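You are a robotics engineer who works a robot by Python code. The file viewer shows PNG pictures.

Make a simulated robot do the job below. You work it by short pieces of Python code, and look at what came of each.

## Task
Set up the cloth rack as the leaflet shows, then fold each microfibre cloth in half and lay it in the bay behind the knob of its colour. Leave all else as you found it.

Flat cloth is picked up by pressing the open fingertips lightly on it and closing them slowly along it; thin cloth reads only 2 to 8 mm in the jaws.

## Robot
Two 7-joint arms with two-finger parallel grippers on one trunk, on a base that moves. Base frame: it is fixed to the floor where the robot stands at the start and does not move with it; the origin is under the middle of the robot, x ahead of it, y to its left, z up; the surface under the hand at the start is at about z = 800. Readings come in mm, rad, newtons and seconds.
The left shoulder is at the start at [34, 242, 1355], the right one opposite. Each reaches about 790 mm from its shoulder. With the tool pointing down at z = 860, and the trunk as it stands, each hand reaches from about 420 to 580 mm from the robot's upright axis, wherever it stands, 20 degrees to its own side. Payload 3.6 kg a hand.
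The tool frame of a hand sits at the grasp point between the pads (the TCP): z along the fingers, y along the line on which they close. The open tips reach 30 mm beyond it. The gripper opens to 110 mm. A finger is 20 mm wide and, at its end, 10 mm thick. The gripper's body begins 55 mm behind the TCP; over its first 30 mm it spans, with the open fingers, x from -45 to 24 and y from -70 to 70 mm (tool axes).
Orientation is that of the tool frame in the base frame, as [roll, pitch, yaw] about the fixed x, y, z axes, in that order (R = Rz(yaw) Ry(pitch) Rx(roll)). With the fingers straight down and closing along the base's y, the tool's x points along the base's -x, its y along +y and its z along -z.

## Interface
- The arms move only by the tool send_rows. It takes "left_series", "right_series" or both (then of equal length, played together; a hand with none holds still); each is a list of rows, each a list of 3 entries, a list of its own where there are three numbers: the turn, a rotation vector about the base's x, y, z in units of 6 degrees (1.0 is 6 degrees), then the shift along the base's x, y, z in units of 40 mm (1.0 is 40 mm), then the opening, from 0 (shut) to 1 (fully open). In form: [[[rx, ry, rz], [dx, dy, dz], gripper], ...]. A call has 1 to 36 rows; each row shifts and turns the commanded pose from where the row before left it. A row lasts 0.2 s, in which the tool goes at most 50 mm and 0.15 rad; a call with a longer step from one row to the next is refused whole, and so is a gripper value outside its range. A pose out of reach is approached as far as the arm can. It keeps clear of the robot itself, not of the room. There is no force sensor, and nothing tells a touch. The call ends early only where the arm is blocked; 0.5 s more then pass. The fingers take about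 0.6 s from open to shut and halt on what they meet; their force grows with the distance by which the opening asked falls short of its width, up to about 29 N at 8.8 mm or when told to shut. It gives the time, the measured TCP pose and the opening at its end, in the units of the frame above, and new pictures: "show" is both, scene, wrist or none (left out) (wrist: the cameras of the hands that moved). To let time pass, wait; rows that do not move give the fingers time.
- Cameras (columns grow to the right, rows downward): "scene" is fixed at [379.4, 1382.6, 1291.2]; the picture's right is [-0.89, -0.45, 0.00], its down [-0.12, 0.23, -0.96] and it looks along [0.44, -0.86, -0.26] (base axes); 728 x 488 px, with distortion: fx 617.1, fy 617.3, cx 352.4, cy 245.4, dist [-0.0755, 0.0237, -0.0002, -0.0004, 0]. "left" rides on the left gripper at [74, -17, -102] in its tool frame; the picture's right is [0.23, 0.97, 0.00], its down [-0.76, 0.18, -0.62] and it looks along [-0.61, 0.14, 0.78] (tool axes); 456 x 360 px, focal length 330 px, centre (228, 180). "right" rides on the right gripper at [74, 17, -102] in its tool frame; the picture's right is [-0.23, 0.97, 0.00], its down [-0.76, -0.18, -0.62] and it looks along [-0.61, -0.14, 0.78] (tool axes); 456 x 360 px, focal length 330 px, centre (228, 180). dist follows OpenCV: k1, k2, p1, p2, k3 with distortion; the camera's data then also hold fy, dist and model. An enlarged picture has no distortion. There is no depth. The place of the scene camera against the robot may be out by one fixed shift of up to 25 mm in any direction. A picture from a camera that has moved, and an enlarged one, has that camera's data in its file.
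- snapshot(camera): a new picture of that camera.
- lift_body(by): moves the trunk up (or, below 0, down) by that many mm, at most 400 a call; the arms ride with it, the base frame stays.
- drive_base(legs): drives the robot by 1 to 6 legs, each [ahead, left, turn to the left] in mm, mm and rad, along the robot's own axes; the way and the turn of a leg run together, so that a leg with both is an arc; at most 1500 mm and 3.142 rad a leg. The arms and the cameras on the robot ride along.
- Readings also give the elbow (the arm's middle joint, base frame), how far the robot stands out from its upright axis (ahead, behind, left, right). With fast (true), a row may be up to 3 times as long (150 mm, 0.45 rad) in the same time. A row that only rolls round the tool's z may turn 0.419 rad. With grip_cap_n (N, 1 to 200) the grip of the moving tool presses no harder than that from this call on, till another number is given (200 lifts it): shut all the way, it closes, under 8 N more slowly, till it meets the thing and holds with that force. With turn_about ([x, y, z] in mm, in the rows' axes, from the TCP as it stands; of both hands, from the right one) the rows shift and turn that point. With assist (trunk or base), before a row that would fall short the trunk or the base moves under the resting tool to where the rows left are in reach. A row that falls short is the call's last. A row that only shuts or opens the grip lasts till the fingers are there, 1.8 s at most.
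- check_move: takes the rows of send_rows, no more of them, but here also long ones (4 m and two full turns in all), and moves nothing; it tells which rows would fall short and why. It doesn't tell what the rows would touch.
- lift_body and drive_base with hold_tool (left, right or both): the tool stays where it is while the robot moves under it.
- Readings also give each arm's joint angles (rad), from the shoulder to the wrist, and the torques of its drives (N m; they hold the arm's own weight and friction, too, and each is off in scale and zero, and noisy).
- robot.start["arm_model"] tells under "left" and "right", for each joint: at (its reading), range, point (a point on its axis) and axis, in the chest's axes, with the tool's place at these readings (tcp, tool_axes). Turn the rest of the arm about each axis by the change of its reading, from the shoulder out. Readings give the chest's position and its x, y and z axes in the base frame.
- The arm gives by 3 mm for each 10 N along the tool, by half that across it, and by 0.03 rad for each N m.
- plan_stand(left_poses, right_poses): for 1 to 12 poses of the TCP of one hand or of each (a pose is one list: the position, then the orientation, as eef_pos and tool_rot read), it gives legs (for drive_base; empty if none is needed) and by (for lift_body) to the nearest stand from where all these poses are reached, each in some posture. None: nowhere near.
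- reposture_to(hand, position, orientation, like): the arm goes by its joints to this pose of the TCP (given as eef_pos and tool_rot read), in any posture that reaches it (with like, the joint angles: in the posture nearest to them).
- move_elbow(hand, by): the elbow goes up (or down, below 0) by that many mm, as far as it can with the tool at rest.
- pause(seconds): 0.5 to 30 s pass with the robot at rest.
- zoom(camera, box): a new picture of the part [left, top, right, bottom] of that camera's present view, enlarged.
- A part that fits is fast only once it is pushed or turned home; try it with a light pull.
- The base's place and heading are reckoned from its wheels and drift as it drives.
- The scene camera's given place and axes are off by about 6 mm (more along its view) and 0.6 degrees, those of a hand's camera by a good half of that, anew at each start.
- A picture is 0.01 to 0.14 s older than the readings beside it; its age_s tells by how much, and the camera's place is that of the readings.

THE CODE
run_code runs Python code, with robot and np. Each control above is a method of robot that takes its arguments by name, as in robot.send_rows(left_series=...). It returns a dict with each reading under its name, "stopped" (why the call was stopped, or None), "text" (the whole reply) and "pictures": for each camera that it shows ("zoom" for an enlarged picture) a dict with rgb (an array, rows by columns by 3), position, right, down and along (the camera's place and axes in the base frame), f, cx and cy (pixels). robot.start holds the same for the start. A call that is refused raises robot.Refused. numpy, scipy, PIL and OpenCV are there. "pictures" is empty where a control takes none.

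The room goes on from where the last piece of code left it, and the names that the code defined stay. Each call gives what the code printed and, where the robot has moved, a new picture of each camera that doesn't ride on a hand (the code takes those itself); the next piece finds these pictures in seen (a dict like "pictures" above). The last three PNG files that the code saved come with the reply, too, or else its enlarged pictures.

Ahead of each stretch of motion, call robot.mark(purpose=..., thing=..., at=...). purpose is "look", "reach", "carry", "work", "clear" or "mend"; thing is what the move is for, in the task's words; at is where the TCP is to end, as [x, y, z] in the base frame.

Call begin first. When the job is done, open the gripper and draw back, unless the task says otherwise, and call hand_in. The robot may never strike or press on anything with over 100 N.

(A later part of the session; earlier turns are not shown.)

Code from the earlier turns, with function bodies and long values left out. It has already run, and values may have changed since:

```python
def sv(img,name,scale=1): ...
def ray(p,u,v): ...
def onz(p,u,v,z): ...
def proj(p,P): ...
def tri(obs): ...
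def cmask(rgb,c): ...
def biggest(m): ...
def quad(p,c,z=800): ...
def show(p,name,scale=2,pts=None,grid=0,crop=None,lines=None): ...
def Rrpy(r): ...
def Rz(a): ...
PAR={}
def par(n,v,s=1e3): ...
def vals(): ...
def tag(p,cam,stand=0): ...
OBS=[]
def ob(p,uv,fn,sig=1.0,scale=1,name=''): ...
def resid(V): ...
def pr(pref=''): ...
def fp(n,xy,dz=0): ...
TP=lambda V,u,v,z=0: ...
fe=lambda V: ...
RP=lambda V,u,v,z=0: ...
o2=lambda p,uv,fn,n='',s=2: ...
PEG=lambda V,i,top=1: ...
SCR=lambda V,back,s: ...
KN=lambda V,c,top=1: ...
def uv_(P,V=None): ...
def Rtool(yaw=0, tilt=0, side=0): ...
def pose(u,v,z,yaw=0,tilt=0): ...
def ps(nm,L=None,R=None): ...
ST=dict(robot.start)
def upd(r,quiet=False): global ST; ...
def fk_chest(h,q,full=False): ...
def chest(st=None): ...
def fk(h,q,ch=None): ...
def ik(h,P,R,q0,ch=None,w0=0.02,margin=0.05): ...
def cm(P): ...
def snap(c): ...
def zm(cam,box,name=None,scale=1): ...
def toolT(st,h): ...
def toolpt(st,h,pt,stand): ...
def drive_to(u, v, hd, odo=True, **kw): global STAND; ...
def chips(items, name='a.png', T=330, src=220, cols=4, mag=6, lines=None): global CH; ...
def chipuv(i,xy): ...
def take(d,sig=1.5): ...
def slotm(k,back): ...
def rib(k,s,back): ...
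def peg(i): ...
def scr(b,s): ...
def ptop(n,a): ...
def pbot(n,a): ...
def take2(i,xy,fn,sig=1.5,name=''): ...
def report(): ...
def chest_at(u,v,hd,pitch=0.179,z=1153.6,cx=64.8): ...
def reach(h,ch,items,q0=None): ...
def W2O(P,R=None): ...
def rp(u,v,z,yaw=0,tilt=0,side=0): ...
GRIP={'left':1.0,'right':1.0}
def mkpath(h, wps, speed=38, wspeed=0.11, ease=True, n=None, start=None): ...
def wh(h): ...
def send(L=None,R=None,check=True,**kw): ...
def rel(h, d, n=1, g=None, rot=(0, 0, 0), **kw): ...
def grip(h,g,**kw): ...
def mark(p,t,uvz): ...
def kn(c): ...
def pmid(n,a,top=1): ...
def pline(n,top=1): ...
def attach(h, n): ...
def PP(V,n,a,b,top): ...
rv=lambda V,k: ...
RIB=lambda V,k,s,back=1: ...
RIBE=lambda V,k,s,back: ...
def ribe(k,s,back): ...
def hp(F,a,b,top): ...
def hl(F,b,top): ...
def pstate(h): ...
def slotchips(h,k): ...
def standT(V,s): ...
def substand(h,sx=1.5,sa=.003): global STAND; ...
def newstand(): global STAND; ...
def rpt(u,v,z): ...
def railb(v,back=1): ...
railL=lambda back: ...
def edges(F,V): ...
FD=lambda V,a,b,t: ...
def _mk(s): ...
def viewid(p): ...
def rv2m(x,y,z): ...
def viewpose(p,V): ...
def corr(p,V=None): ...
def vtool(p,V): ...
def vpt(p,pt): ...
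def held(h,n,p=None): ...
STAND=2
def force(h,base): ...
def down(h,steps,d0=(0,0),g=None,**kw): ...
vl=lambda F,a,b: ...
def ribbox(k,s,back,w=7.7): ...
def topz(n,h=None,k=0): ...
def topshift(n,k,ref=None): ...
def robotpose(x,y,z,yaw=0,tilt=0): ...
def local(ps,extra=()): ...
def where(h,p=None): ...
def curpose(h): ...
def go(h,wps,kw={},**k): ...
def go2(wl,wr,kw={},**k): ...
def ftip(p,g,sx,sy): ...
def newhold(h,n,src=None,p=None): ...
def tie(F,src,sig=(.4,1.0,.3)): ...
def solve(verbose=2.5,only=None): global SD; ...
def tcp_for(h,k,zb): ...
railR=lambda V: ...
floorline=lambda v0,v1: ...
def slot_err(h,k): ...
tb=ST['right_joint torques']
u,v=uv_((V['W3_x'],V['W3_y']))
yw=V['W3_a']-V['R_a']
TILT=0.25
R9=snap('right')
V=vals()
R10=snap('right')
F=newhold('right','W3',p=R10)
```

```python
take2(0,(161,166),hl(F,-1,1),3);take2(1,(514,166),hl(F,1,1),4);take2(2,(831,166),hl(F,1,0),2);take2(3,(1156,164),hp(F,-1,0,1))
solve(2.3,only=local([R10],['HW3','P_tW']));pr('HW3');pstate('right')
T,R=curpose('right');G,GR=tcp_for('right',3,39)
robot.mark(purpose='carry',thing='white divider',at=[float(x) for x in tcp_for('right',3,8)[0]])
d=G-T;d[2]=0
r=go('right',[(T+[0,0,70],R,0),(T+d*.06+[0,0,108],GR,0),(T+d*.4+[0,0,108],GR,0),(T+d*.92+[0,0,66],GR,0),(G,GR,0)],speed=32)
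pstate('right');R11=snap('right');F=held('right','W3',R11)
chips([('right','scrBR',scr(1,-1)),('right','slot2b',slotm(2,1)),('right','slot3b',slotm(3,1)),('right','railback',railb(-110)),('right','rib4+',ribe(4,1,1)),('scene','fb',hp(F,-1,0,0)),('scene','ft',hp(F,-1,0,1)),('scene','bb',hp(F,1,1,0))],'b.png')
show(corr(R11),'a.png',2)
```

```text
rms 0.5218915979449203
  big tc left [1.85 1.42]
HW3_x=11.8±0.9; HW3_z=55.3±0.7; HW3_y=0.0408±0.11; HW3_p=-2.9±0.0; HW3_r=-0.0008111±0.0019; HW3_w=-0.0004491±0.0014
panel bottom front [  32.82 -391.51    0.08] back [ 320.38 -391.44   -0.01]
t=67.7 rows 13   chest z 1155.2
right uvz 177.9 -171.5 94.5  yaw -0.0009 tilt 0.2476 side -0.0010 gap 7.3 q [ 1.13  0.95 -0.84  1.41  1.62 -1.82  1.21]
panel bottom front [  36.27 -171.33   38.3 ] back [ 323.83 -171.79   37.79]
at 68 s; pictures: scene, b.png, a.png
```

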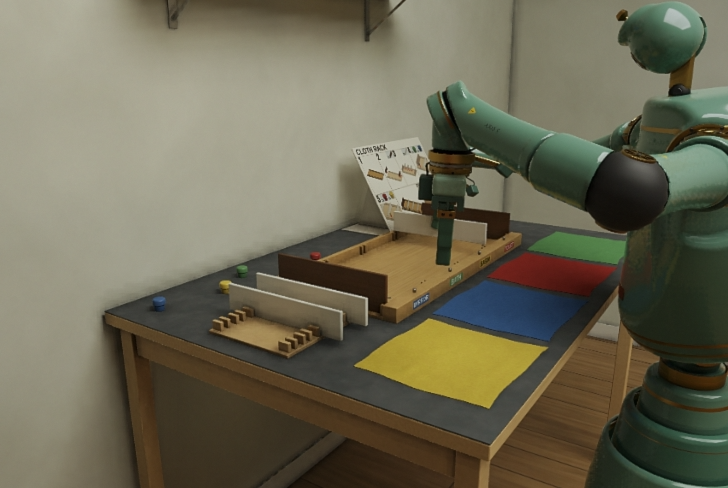

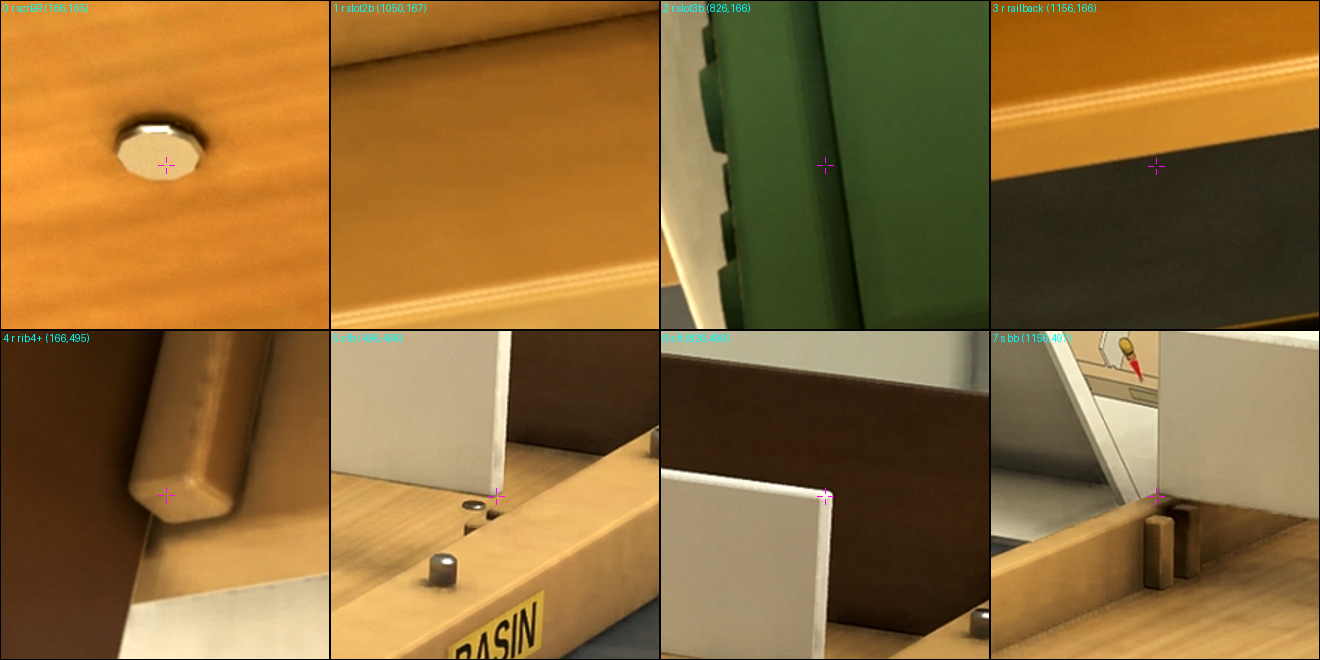

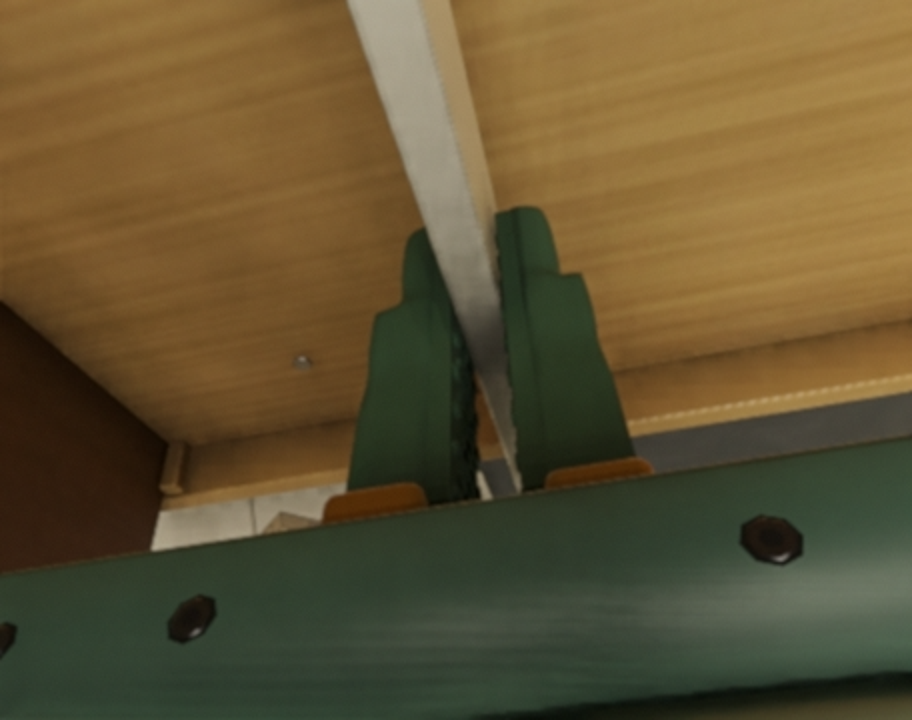

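```python
take({0:(160,157),4:(162,484,2),5:(497,494),6:(826,494)});take2(7,(1159,495),hp(F,1,1,0))
railM=lambda V:(RP(V,V['R_ub']+V['R_tb'],-20,V['R_hr']),RP(V,V['R_ub']+V['R_tb'],-160,V['R_hr']))
take2(3,(1156,154),railM,2);take2(1,(500,40),floorline(-20,-150),3)
solve(2.3,only=local([R11],['HW3']))
e,yw,pt,zb=slot_err('right',3)
def enter(h,e,yw,pt,zb,zto=28):
    Rs,_=standT(vals(),STAND);M=Rs.T@Rz(PAR['R_a'][0]);tot=zb-zto;rows=[]
    for i,s in enumerate([.12,.22,.26,.22,.18]):
        d=M@np.array([*(e if i==0 else(0,0)),-s*tot]);w=M@np.array([0,0,yw if i==0 else 0])
        rows.append([[float(x) for x in w/np.radians(6)],[float(x) for x in d/40],GRIP[h]])
    return send(**{'L' if h=='left' else 'R':rows})
tb=ST['right_joint torques']
robot.mark(purpose='work',thing='white divider',at=[float(x) for x in tcp_for('right',3,8)[0]])
r=enter('right',e,yw,pt,zb,27.5);force('right',tb)
R12=snap('right');F=held('right','W3',R12);pstate('right')
chips([('scene','fb',hp(F,-1,0,0)),('scene','ft',hp(F,-1,0,1)),('scene','bb',hp(F,1,1,0)),('scene','bt',hp(F,1,0,1))],'b.png')
```

```text
rms 0.5203995941719082
  big tc left [1.85 1.42]
panel bottom front [  36.07 -170.77   39.24] back [ 323.63 -171.17   38.88]
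need du,dv [-1.02 -1.06] yaw 0.0014 tilt 0.0013 z 39.062971474066785
t=69.6 rows 5   chest z 1155.2
right uvz 175.9 -172.5 83.1  yaw -0.0017 tilt 0.2506 side 0.0056 gap 7.3 q [ 1.1   0.96 -0.84  1.41  1.59 -1.78  1.19]
   push (u,v,z) N [-1.7 -3.5 -1.8] dtau [-1.9   2.83 -1.36 -0.16 -0.3  -0.48  0.05]
panel bottom front [  34.23 -172.08   26.43] back [ 321.78 -172.34   26.75]
at 70 s; pictures: scene, b.png
```

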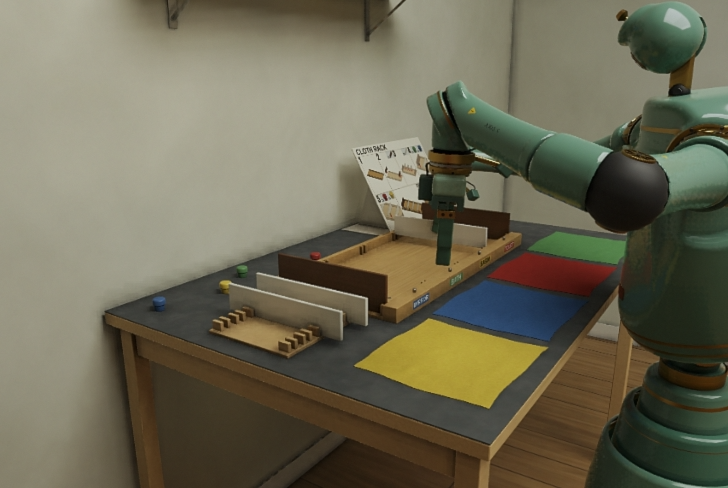

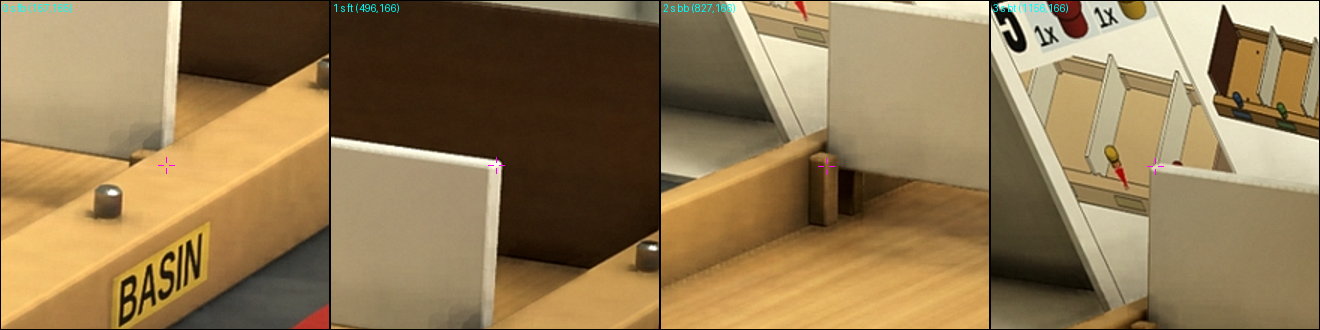

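```python
r=down('right',[6,7,6,4,4,0]);force('right',tb)
chips(topz('W3',k=3),'a.png')
r=down('right',[-4,-4,-2.5,0]);force('right',tb)
chips(topz('W3',k=3),'b.png')
```

```text
t=70.8 rows 6   chest z 1154.2
right uvz 176.4 -172.3 64.5  yaw -0.0014 tilt 0.2510 side 0.0056 gap 7.3 q [ 1.09  0.95 -0.87  1.38  1.56 -1.71  1.15]
   push (u,v,z) N [  1.   -3.2 -21.5] dtau [-10.99   0.84  -7.85  -2.    -0.07  -0.56   0.13]
t=71.7 rows 4   chest z 1154.2
right uvz 177.7 -172.9 65.6  yaw 0.0003 tilt 0.2506 side 0.0032 gap 7.3 q [ 1.09  0.95 -0.87  1.39  1.57 -1.72  1.17]
   push (u,v,z) N [ 0.5 -2.3  0.3] dtau [ 0.01  2.16 -0.18 -0.55 -0.37 -0.2   0.  ]
at 72 s; pictures: scene, a.png, b.png
```

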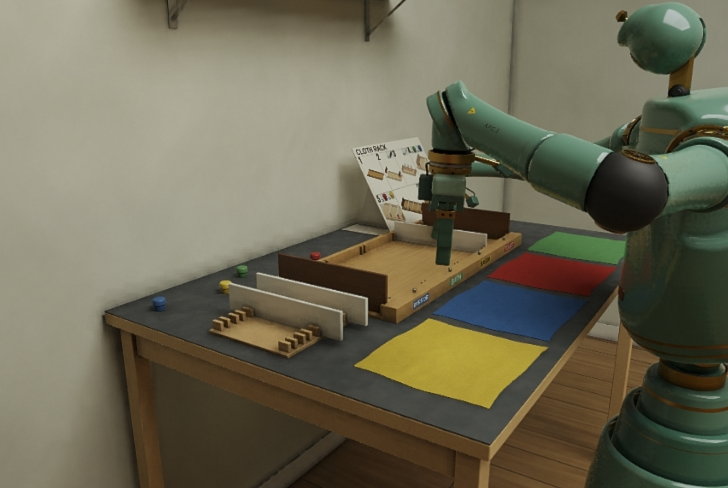

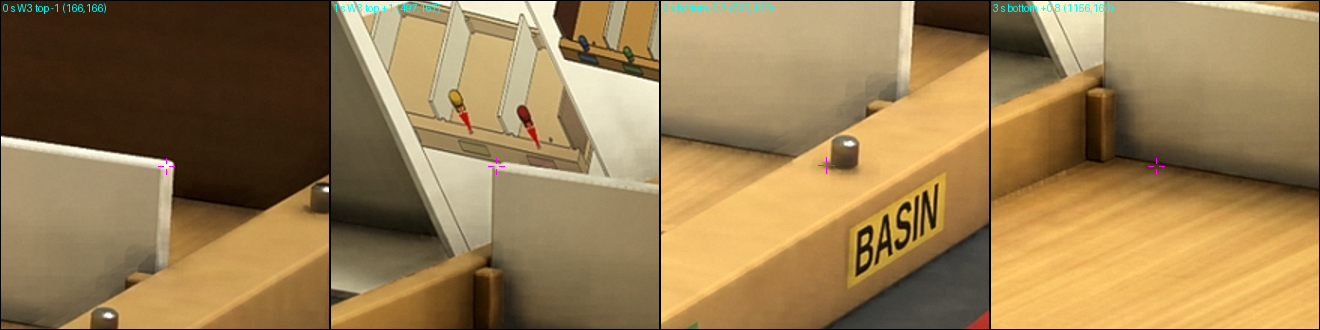

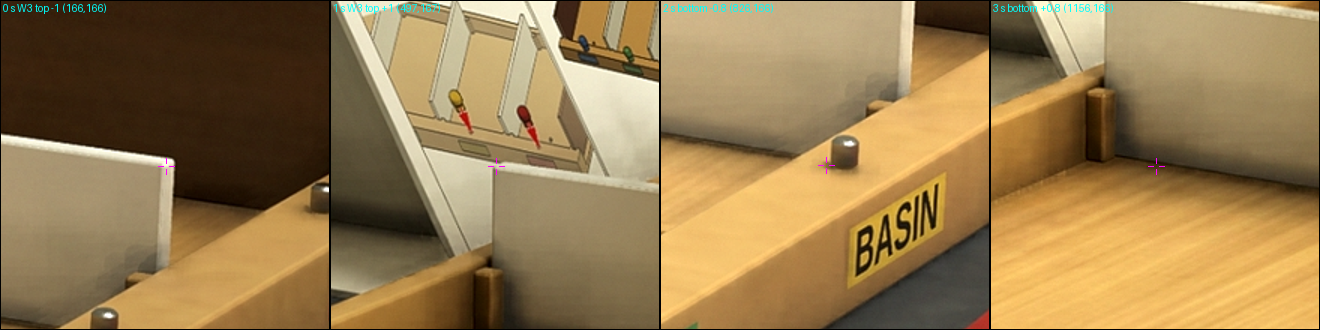

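```python
r=down('right',[2.5])
P,R=robotpose(450,-340,1020,0,0.1)
robot.mark(purpose='clear',thing='white divider',at=[float(x) for x in P])
r=grip('right',0.25)
r=go('right',[(*rp(166,-172,125,0,.25),0.3),(P,R,0.5)])
mark('reach','white divider',(179,416,62))
r=drive_to(-515,150,-0.5);report();wh('left');wh('right')
L8=snap('left');V=vals();show(corr(L8),'a.png',2.5,pts=[f(V) for f in(peg(0),peg(1),scr(0,1),scr(1,1),slotm(1,0),slotm(1,1),slotm(2,0),slotm(2,1))])
```

```text
t=72.2 rows 1   chest z 1154.4
right uvz 177.0 -172.7 64.5  yaw -0.0000 tilt 0.2525 side 0.0012 gap 7.3 q [ 1.09  0.95 -0.87  1.39  1.56 -1.71  1.17]
t=73.5 rows 1   chest z 1154.4
right uvz 176.4 -172.2 64.4  yaw -0.0024 tilt 0.2520 side 0.0022 gap 27.5 q [ 1.09  0.95 -0.87  1.39  1.56 -1.71  1.17]
t=76.2 rows 9   chest z 1154.4
right uvz 17.1 -123.9 219.8  yaw 0.3425 tilt 0.1010 side -0.0020 gap 57.8 q [ 1.44  1.2  -1.    2.05  2.34 -2.26  1.62]
goal [296.3  176.26] -0.6242544468175804 leg [ -0.8 105.2] -0.8392544468175803
t 78.8 stopped None
left [878.7, 153.9, 1041.3] [-3.14, 0.046, 2.608] gap 76.8 q [1.733, 1.091, -1.288, 1.874, 2.421, -2.257, 1.698] elbow [802.0, 430.8, 1157.6]
right [456.2, -366.8, 1019.2] [-3.138, 0.1, 2.509] gap 54.8 q [1.438, 1.197, -1.002, 2.049, 2.335, -2.262, 1.616] elbow [163.5, -378.8, 1125.6]
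base [298.6, 173.9, -0.633] chest [351.4, 134.3, 1154.4] [0.7917, -0.584, -0.179] out [522.0, 305.0, 577.0, 597.0] [-267.0, 496.0]
[]
DL [231.09 629.75] -0.002; W1 [178.79 500.17] 0.001; W2 [178.72 416.4 ] 0.002; W3 [ 176.56 -391.83] -0.0; DR [ 169.8  -431.84] -0.001; 
table edge u -321.46648060317796 base uv [-512.42  147.94] hd -0.5087455531824197
left uvz 66.6 201.2 241.6  yaw -0.4050 tilt 0.0454 side -0.0028 gap 76.8 q [ 1.73  1.09 -1.29  1.87  2.42 -2.26  1.7 ]
right uvz -289.3 -369.7 218.0  yaw -0.5111 tilt 0.1002 side -0.0036 gap 54.8 q [ 1.44  1.2  -1.    2.05  2.33 -2.26  1.62]
at 79 s; pictures: scene, a.png
```

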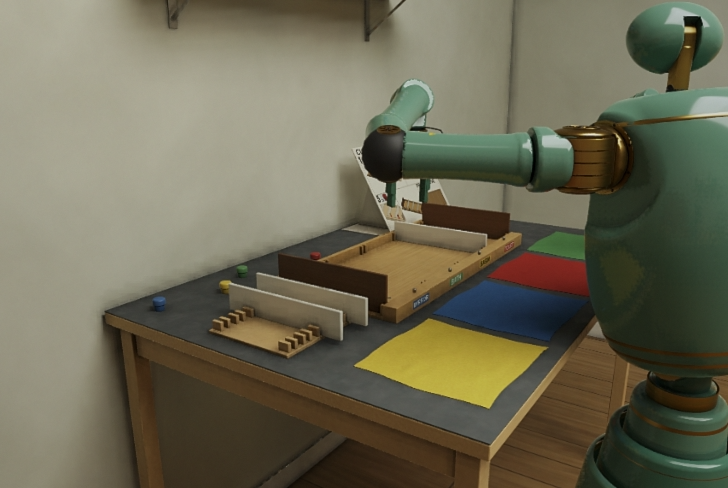

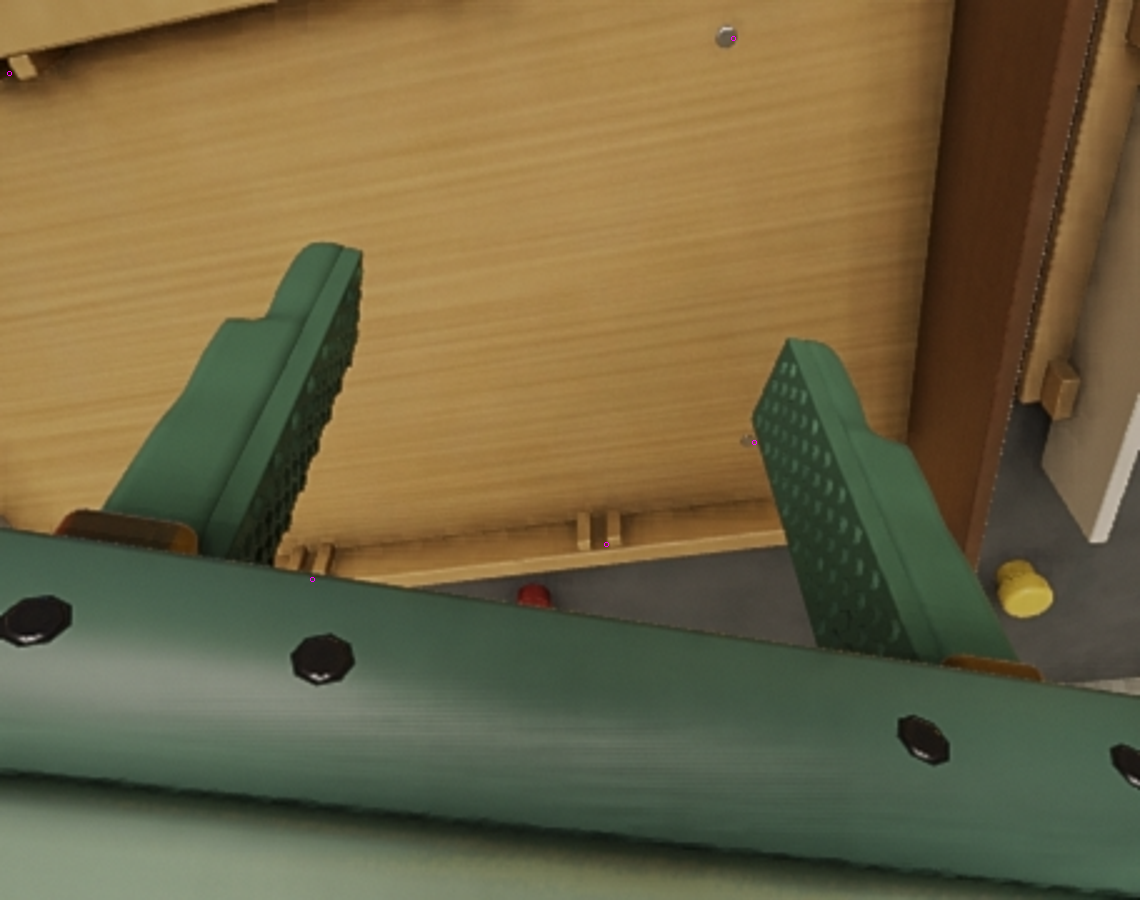

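```python
n0=len(OBS)
for uv,f in(((726,37),scr(0,1)),((748,441),scr(1,1)),((599,544),slotm(1,1)),((24,68),rib(2,1,0))):ob(L8,uv,f,1,2.5)
solve(9,only=local([L8]));del OBS[n0:]
chips([('left','scrFL',scr(0,1)),('left','scrBL',scr(1,1)),('left','slot1b',slotm(1,1)),('left','rib2f+',ribe(2,1,0)),('left','W2b',ptop('W2',1)),('left','yellow',kn('yellow')),('left','slot2b',ribe(2,1,1)),topz('W3',k=3)[0]],'b.png')
```

```text
rms 0.5178462250206424
at 79 s; pictures: b.png
```

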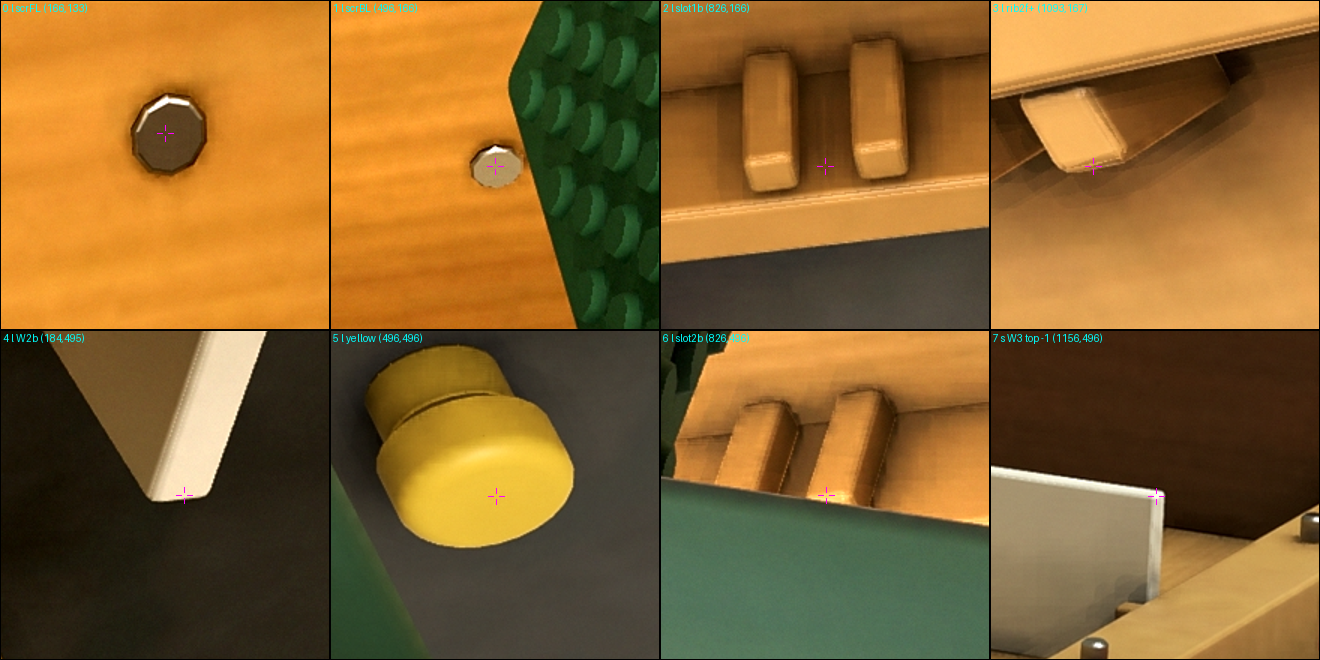

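```python
take({0:(169,136),1:(496,168),3:(1095,166),4:(180,499),5:(486,495,4),6:(829,495,2)})
take2(2,(769,157),ribe(1,-1,1));take2(2,(771,174),rib(1,-1,1));take2(2,(878,144),ribe(1,1,1));take2(2,(880,161),rib(1,1,1))
solve(2.3);report();pr('left');pr('K')
V=vals();u,v=uv_((V['W2_x'],V['W2_y']));yw=V['W2_a']-V['R_a'];TILT=0.3
r=go('left',[(*rp(140,350,195,-0.1,.22),0.4),(*rp(u-10,v,115,yw,TILT),0.24)])
L9=snap('left');V=vals();show(corr(L9),'a.png',2,lines=[[PP(V,'W2',-0.3,s,1),PP(V,'W2',1,s,1)] for s in(-1,1)])
chips([('left','W2mid',pmid('W2',-0.05)),('left','W2mid',pmid('W2',0.8)),('left','W1b',ptop('W1',1)),('left','scrBL',scr(1,1))],'b.png')
```

```text
rms 0.5109695222768854
DL [231.09 629.66] -0.002; W1 [178.79 500.1 ] 0.001; W2 [178.77 416.16] 0.001; W3 [ 176.54 -391.79] -0.0; DR [ 169.78 -431.79] -0.001; 
table edge u -321.4579698363392 base uv [-511.86  149.08] hd -0.5064942169489037
left_tx=-0.4435±0.24; left_ty=-2.6±0.4; left_tz=-3.2±0.6; left_rx=-0.0009829±0.0014; left_ry=-0.0005998±0.0013; left_rz=0.006297±0.0011
K_h=24.4±0.5; Kblue_x=1320.6±2.0; Kblue_y=470.5±2.0; Kyellow_x=1259.8±1.8; Kyellow_y=317.5±1.9; Kgreen_x=1296.9±1.9; Kgreen_y=205.9±2.0; Kred_x=1193.5±2.4; Kred_y=22.5±3.5
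t=82.3 rows 10   chest z 1154.4
left uvz 166.4 414.9 115.1  yaw -0.0021 tilt 0.3017 side 0.0022 gap 26.2 q [ 1.29  1.52 -1.26  1.68  1.73 -1.41  1.12]
at 82 s; pictures: scene, a.png, b.png
```

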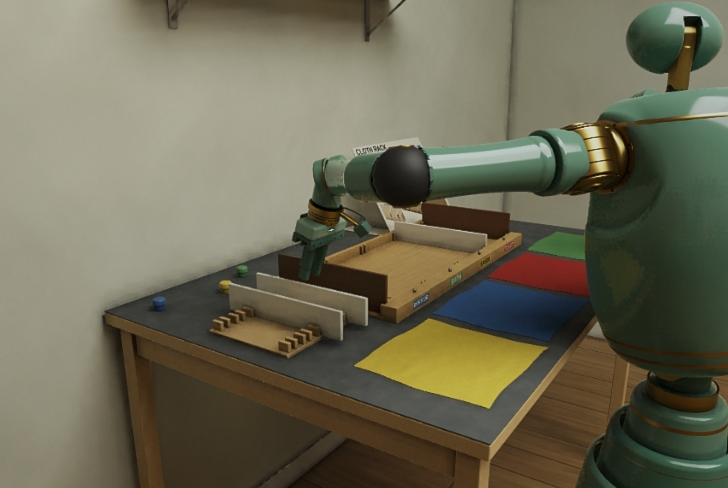

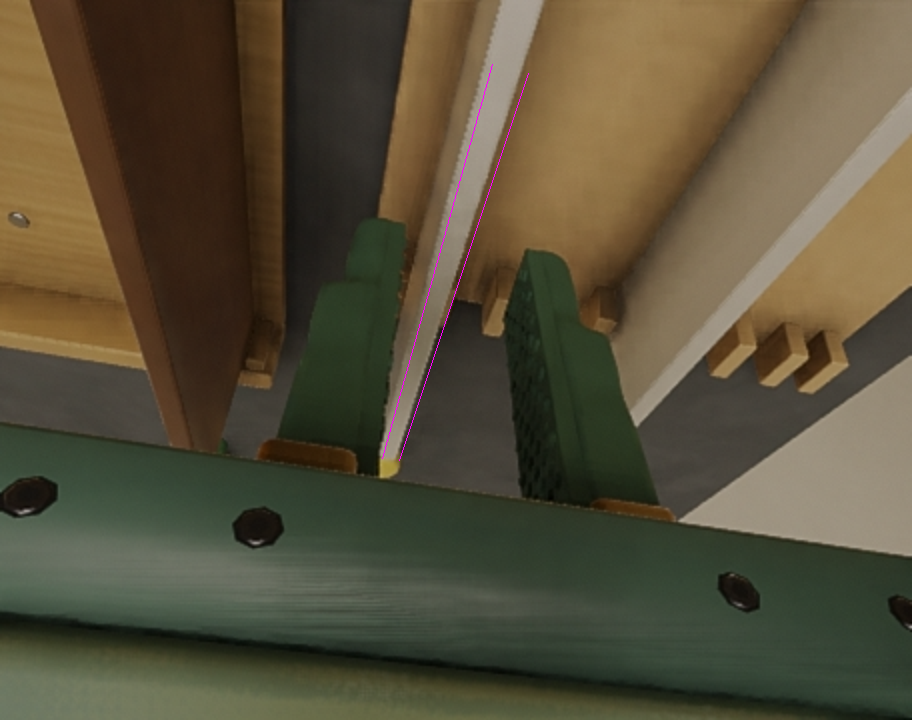

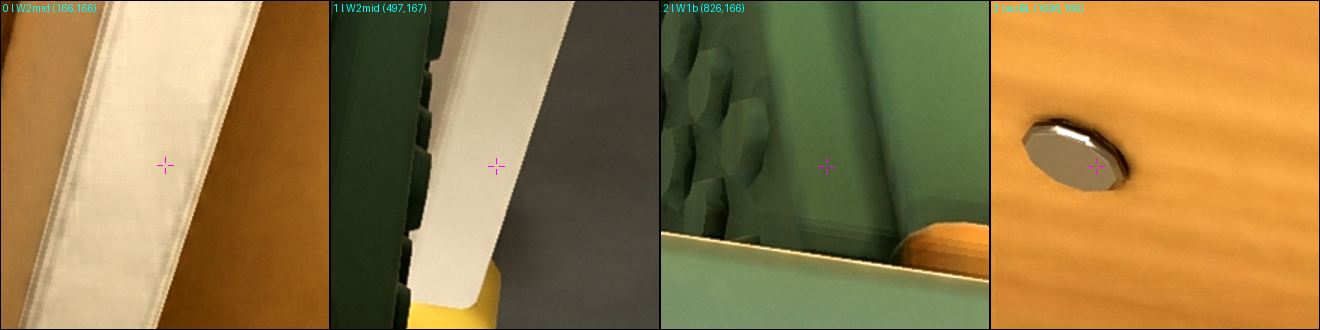

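```python
take2(0,(135,166),pline('W2'),2);take2(1,(476,167),pline('W2'),2);take2(1,(440,305),ptop('W2',1),3);take({3:(1072,161)})
solve(9,only=local([L9]));wh('left')
r=go('left',[(*rp(u,v,62,yw,TILT),0.17)],speed=22)
r=grip('left',0.0)
L10=snap('left');F=newhold('left','W2',p=L10);tie(F,'W2')
chips([('left','top-',hp(F,-.3,-1,1)),('left','top+',hp(F,-.3,1,1)),('left','bot-',hp(F,-.1,-1,0)),('scene','ft',hp(F,-1,0,1)),('scene','bt',hp(F,1,0,1))],'b.png',cols=5,T=270,src=180)
```

```text
rms 0.5089182064539699
left uvz 166.7 416.5 114.8  yaw -0.0018 tilt 0.3016 side 0.0025 gap 26.2 q [ 1.29  1.52 -1.26  1.68  1.73 -1.41  1.12]
t=83.9 rows 5   chest z 1154.4
left uvz 178.6 414.5 61.5  yaw 0.0015 tilt 0.2996 side -0.0054 gap 18.3 q [ 1.21  1.45 -1.31  1.57  1.65 -1.24  1.06]
t=84.5 rows 1   chest z 1154.4
left uvz 178.8 414.4 61.4  yaw 0.0013 tilt 0.2994 side -0.0044 gap 7.4 q [ 1.21  1.45 -1.31  1.57  1.65 -1.25  1.06]
at 85 s; pictures: scene, b.png
```

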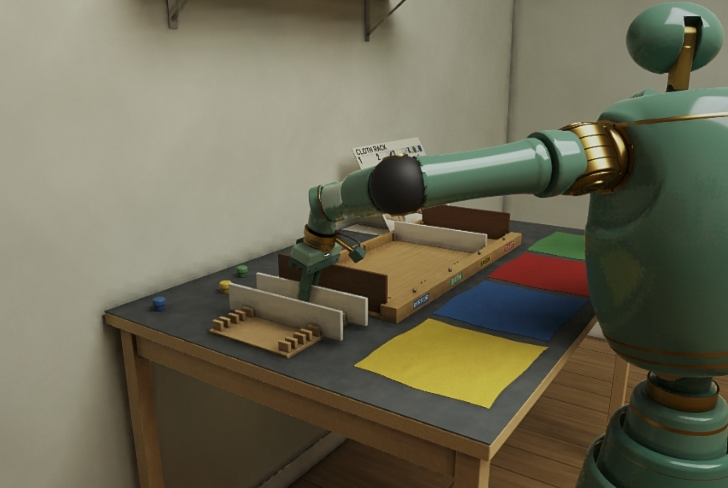

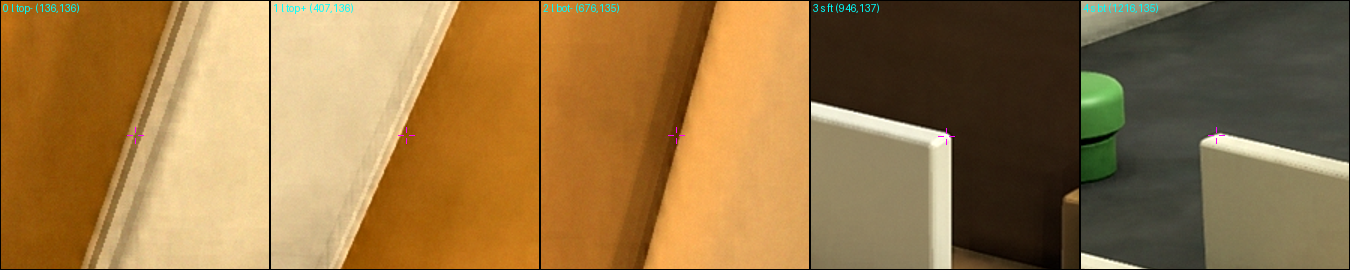

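```python
take2(0,(127,136),hl(F,-1,1),4);take2(1,(401,136),hl(F,1,1),3);take2(2,(680,135),hl(F,-1,0),2);take2(3,(941,140),hp(F,-1,0,1));take2(4,(1211,138),hp(F,1,0,1))
solve(2.3,only=local([L10],['HW2']));pr('HW2');pstate('left')
T,R=curpose('left');G,GR=tcp_for('left',2,40)
robot.mark(purpose='carry',thing='white divider',at=[float(x) for x in tcp_for('left',2,8)[0]])
d=G-T;d[2]=0
r=go('left',[(T+[0,0,35],R,0,22),(T+d*.01+[0,0,72],R,0),(T+d*.08+[0,0,101],GR,0),(T+d*.3+[0,0,101],GR,0),(T+d*.93+[0,0,58],GR,0),(G,GR,0,25)],speed=38)
pstate('left');L11=snap('left');F=held('left','W2',L11)
chips([('left','rib3+',ribe(3,1,1)),('left','slot1b',ribe(1,-1,1)),('left','scrBL',scr(1,1)),('left','railback',railb(90)),('left','railback',railb(-90)),('scene','fb',hp(F,-1,0,0)),('scene','ft',hp(F,-1,0,1)),('scene','bb',hp(F,1,1,0))],'b.png')
show(corr(L11),'a.png',2)
```

```text
rms 0.5081836993650105
HW2_x=15.6±0.9; HW2_z=50.7±0.6; HW2_y=0.03709±0.12; HW2_p=-2.8±0.0; HW2_r=0.001401±0.0019; HW2_w=0.0002535±0.0013
panel bottom front [ 35.06 415.87   8.69] back [322.6  415.98   8.71]
t=88.8 rows 17   chest z 1151.9
left uvz 181.8 -2.6 93.8  yaw -0.0001 tilt 0.2989 side -0.0002 gap 7.4 q [ 1.51  0.36 -1.35  1.02  1.57 -1.74  1.69]
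panel bottom front [38.08 -2.57 40.77] back [325.62  -2.54  40.66]
at 89 s; pictures: scene, b.png, a.png
```

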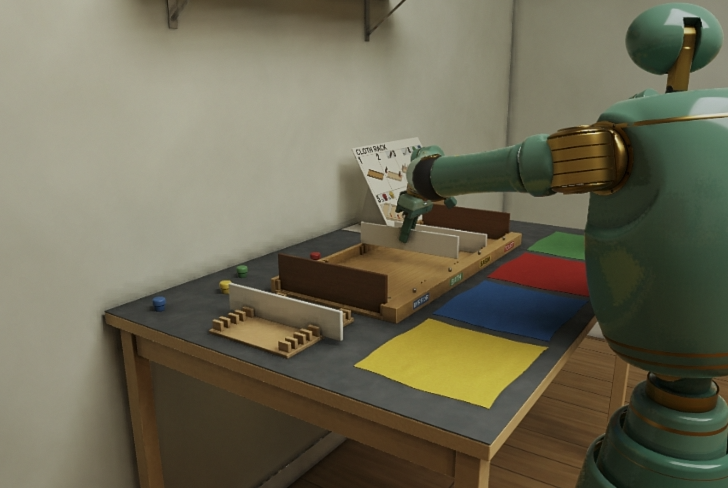

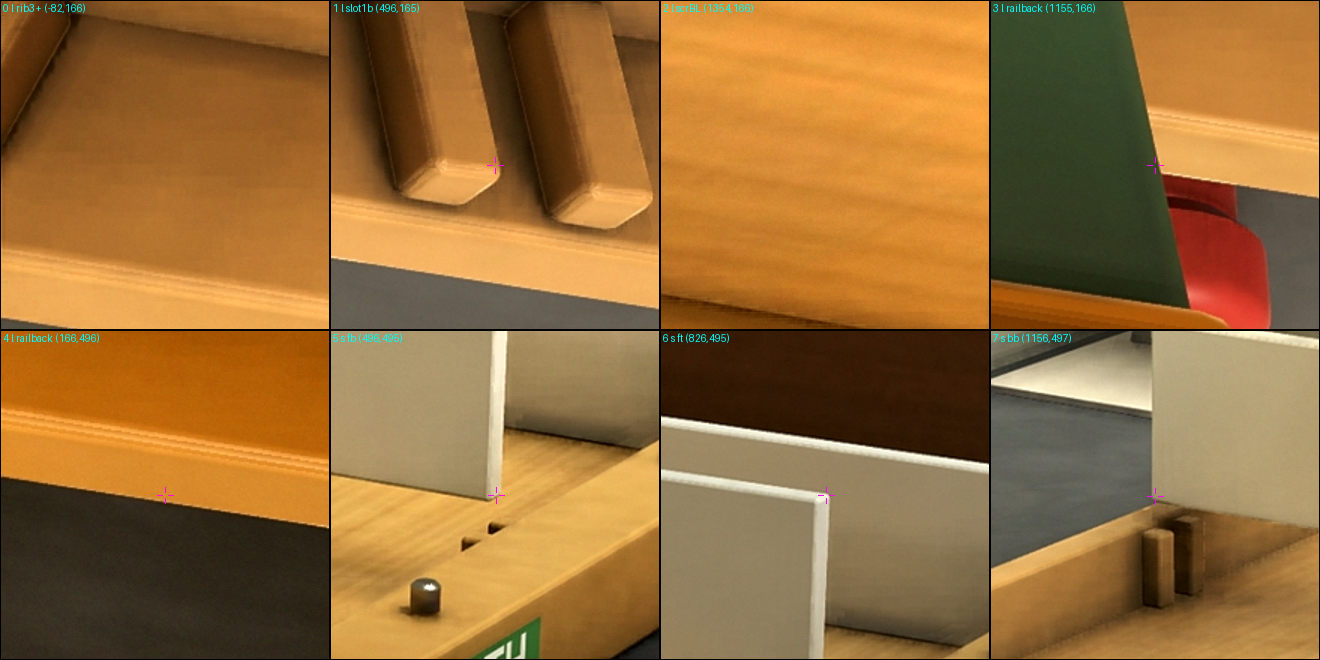

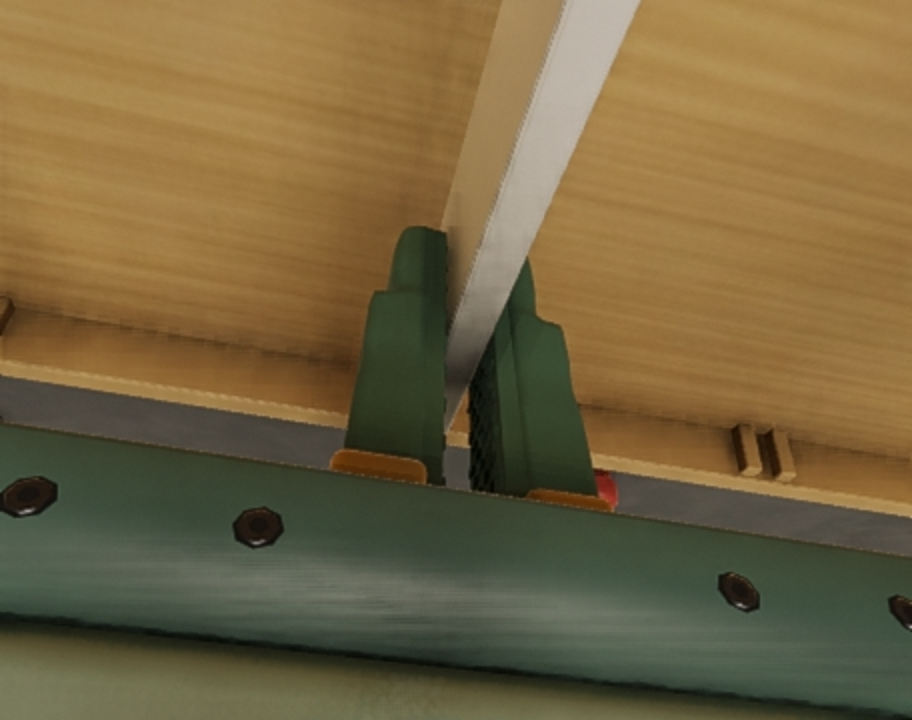

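```python
take({1:(471,166),5:(494,498),6:(821,497)});take2(7,(1152,500),hp(F,1,1,0));take2(1,(624,190),ribe(1,1,1))
railC=lambda V:(RP(V,V['R_ub']+V['R_tb'],-200,V['R_hr']),RP(V,V['R_ub']+V['R_tb'],200,V['R_hr']))
take2(3,(1280,191),railC,2);take2(4,(166,502),railC,2);take2(1,(500,283),railC,2)
take2(0,(76,17),lambda V:RP(V,V['R_ub'],-V['R_p']+V['R_rv']+4,V['R_hf']),4)
for a in'xy':PAR[L11['view']+a][2]=2
solve(2.3,only=local([L11],['HW2']));pr(L11['view'])
e,yw,pt,zb=slot_err('left',2)
tb=ST['left_joint torques']
robot.mark(purpose='work',thing='white divider',at=[float(x) for x in tcp_for('left',2,8)[0]])
r=enter('left',e,yw,pt,zb,27.5);force('left',tb)
L12=snap('left');F=held('left','W2',L12);pstate('left')
chips([('scene','fb',hp(F,-1,0,0)),('scene','ft',hp(F,-1,0,1)),('scene','bb',hp(F,1,1,0)),('scene','bt',hp(F,1,0,1))],'b.png')
```

```text
rms 0.5039490285989036
v37_x=0.2702±0.37; v37_y=2.6±0.5; v37_z=-0.3097±0.29; v37_p=0.000489±0.00091; v37_q=0.0006653±0.001; v37_r=0.0002501±0.0011
panel bottom front [37.92  0.04 40.58] back [325.46   0.15  40.18]
need du,dv [-2.83 -0.1 ] yaw -0.0004 tilt 0.0014 z 40.38142142106079
t=90.2 rows 5   chest z 1151.9
left uvz 178.7 -3.2 81.5  yaw -0.0008 tilt 0.2988 side -0.0003 gap 7.4 q [ 1.49  0.36 -1.35  1.02  1.55 -1.71  1.69]
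   push (u,v,z) N [ 0.3 -0.4  0.3] dtau [ 0.21 -0.63 -0.02  0.11 -0.1  -0.01  0.07]
panel bottom front [34.91 -3.07 28.56] back [322.44  -3.27  28.32]
at 90 s; pictures: scene, b.png
```

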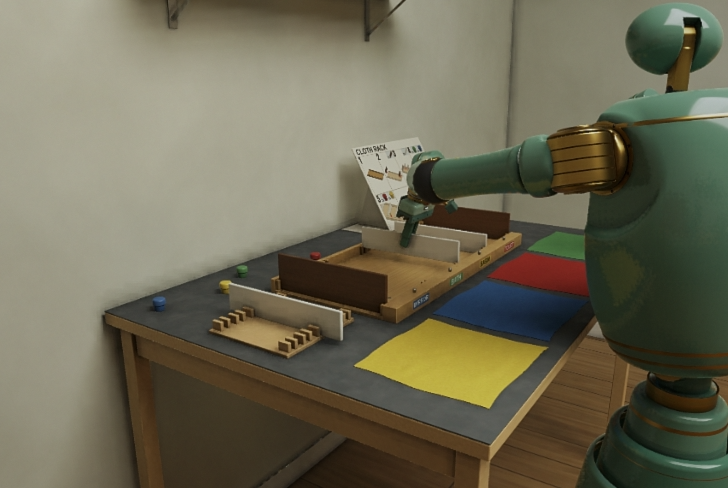

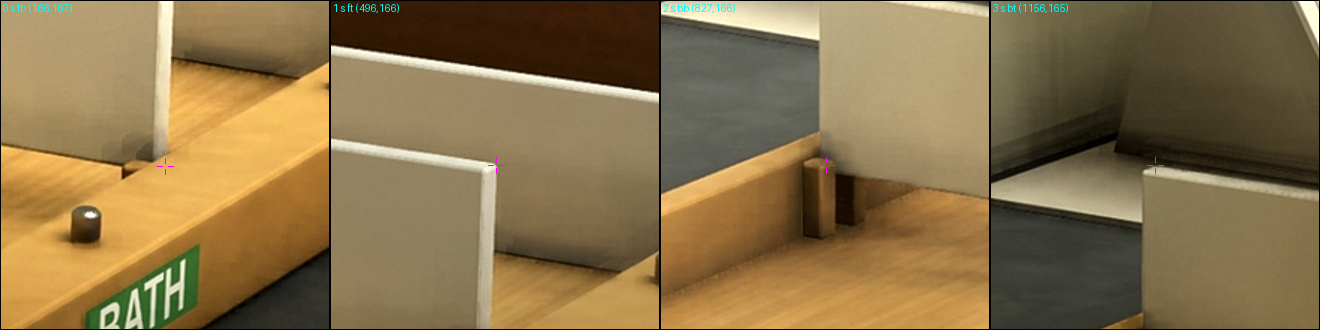

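```python
r=down('left',[6,7,6,4,4,0]);force('left',tb)
r=down('left',[-6])
mark('clear','white divider',(175,5,120))
r=grip('left',0.24)
V=vals();u,v=uv_((V['W1_x'],V['W1_y']));yw=V['W1_a']-V['R_a']
mark('reach','white divider',(u,v,62))
r=go('left',[(*rp(174,-3,105,0,.3),0.24),(*rp(168,40,135,0,.3),0.24),(*rp(165,340,150,0,.3),0.24),(*rp(167,v-25,140,yw,TILT),0.24),(*rp(u-8,v,112,yw,TILT),0.24)],speed=42)
L13=snap('left');V=vals();show(corr(L13),'a.png',2,lines=[[PP(V,'W1',-0.3,s,1),PP(V,'W1',1,s,1)] for s in(-1,1)])
chips([('left','W1mid',pmid('W1',-0.05)),('left','W1mid',pmid('W1',0.9))]+topz('W2',k=2)[:2],'b.png')
```

```text
t=91.5 rows 6   chest z 1152.5
left uvz 176.9 -2.6 61.3  yaw -0.0009 tilt 0.3012 side -0.0006 gap 7.4 q [ 1.46  0.35 -1.35  0.99  1.5  -1.66  1.66]
   push (u,v,z) N [  0.3  -1.3 -13.5] dtau [-7.72 -0.99 -3.08 -1.26  0.69  0.2  -0.06]
t=92.0 rows 1   chest z 1151.8
left uvz 176.8 -2.7 61.4  yaw -0.0015 tilt 0.3013 side 0.0021 gap 7.4 q [ 1.46  0.35 -1.35  1.    1.51 -1.67  1.67]
t=92.8 rows 1   chest z 1152.0
left uvz 176.2 -3.5 60.7  yaw -0.0022 tilt 0.3017 side -0.0006 gap 26.4 q [ 1.46  0.35 -1.36  1.    1.5  -1.66  1.67]
t=97.1 rows 16   chest z 1155.6
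left uvz 172.4 502.2 112.7  yaw -0.0010 tilt 0.3023 side 0.0005 gap 26.4 q [ 1.22  1.62 -1.26  1.51  1.83 -1.28  0.8 ]
at 97 s; pictures: scene, a.png, b.png
```

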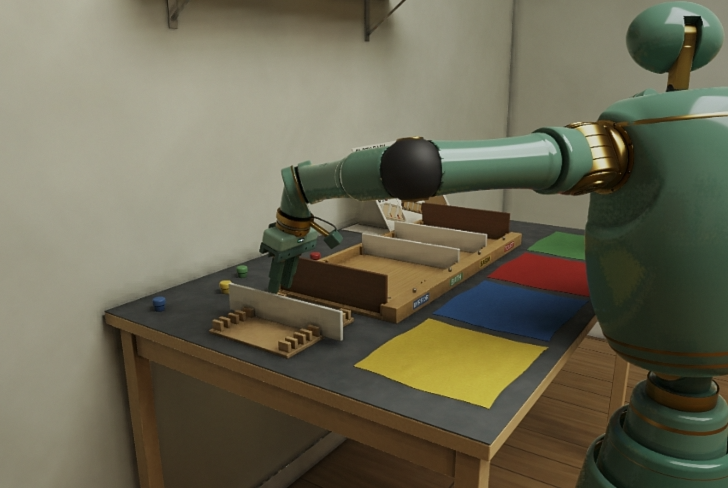

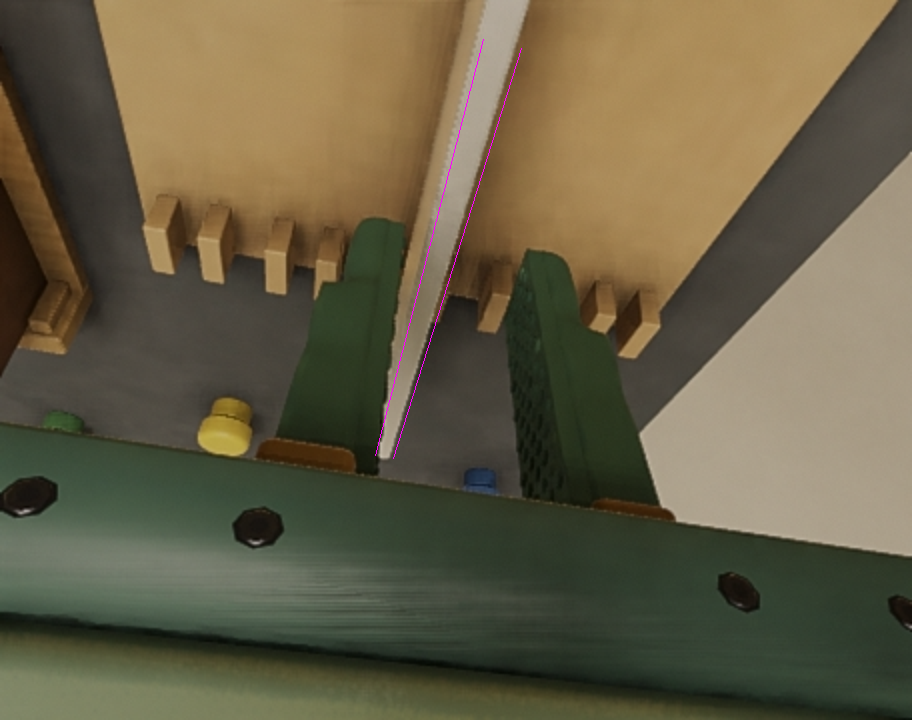

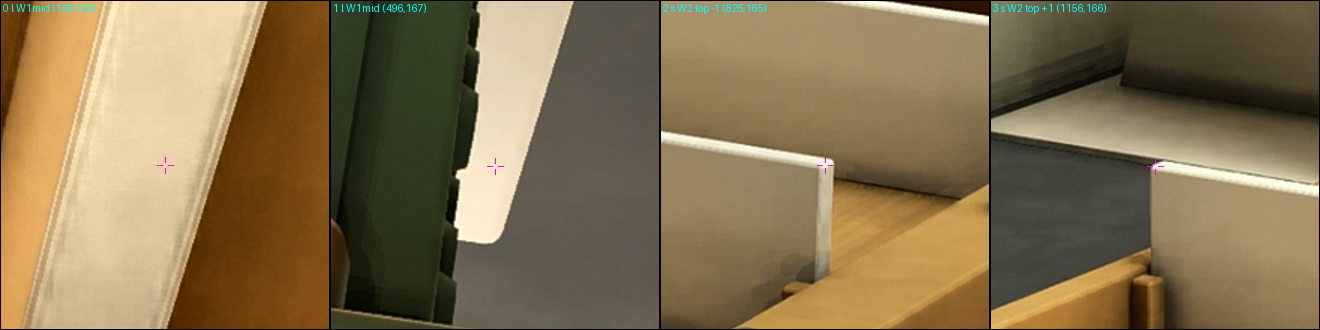

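```python
take2(0,(141.5,166),pline('W1'),2);take2(1,(501,246),lambda V:PP(V,'W1',1,1,1),3)
for a in'xy':PAR[L13['view']+a][2]=2
solve(9,only=local([L13]));wh('left')
r=go('left',[(*rp(u,v,62,yw,TILT),0.17)],speed=22)
r=grip('left',0.0)
L14=snap('left');F=newhold('left','W1',p=L14);tie(F,'W1')
for a in'xy':PAR[L14['view']+a][2]=2
chips([('left','top-',hp(F,-.3,-1,1)),('left','top+',hp(F,-.3,1,1)),('left','bot-',hp(F,-.1,-1,0)),('scene','ft',hp(F,-1,0,1)),('scene','bt',hp(F,1,0,1))],'b.png',cols=5,T=270,src=180)
```

```text
rms 0.5022331711894046
left uvz 171.6 503.5 112.3  yaw -0.0009 tilt 0.3021 side 0.0006 gap 26.4 q [ 1.22  1.62 -1.26  1.51  1.83 -1.28  0.8 ]
t=98.4 rows 5   chest z 1155.6
left uvz 179.1 498.4 61.6  yaw 0.0080 tilt 0.2967 side 0.0015 gap 19.4 q [ 1.15  1.55 -1.31  1.44  1.77 -1.13  0.77]
t=99.0 rows 1   chest z 1155.6
left uvz 179.4 498.2 61.7  yaw 0.0066 tilt 0.2972 side 0.0019 gap 7.5 q [ 1.15  1.55 -1.31  1.44  1.77 -1.13  0.77]
at 99 s; pictures: scene, b.png
```

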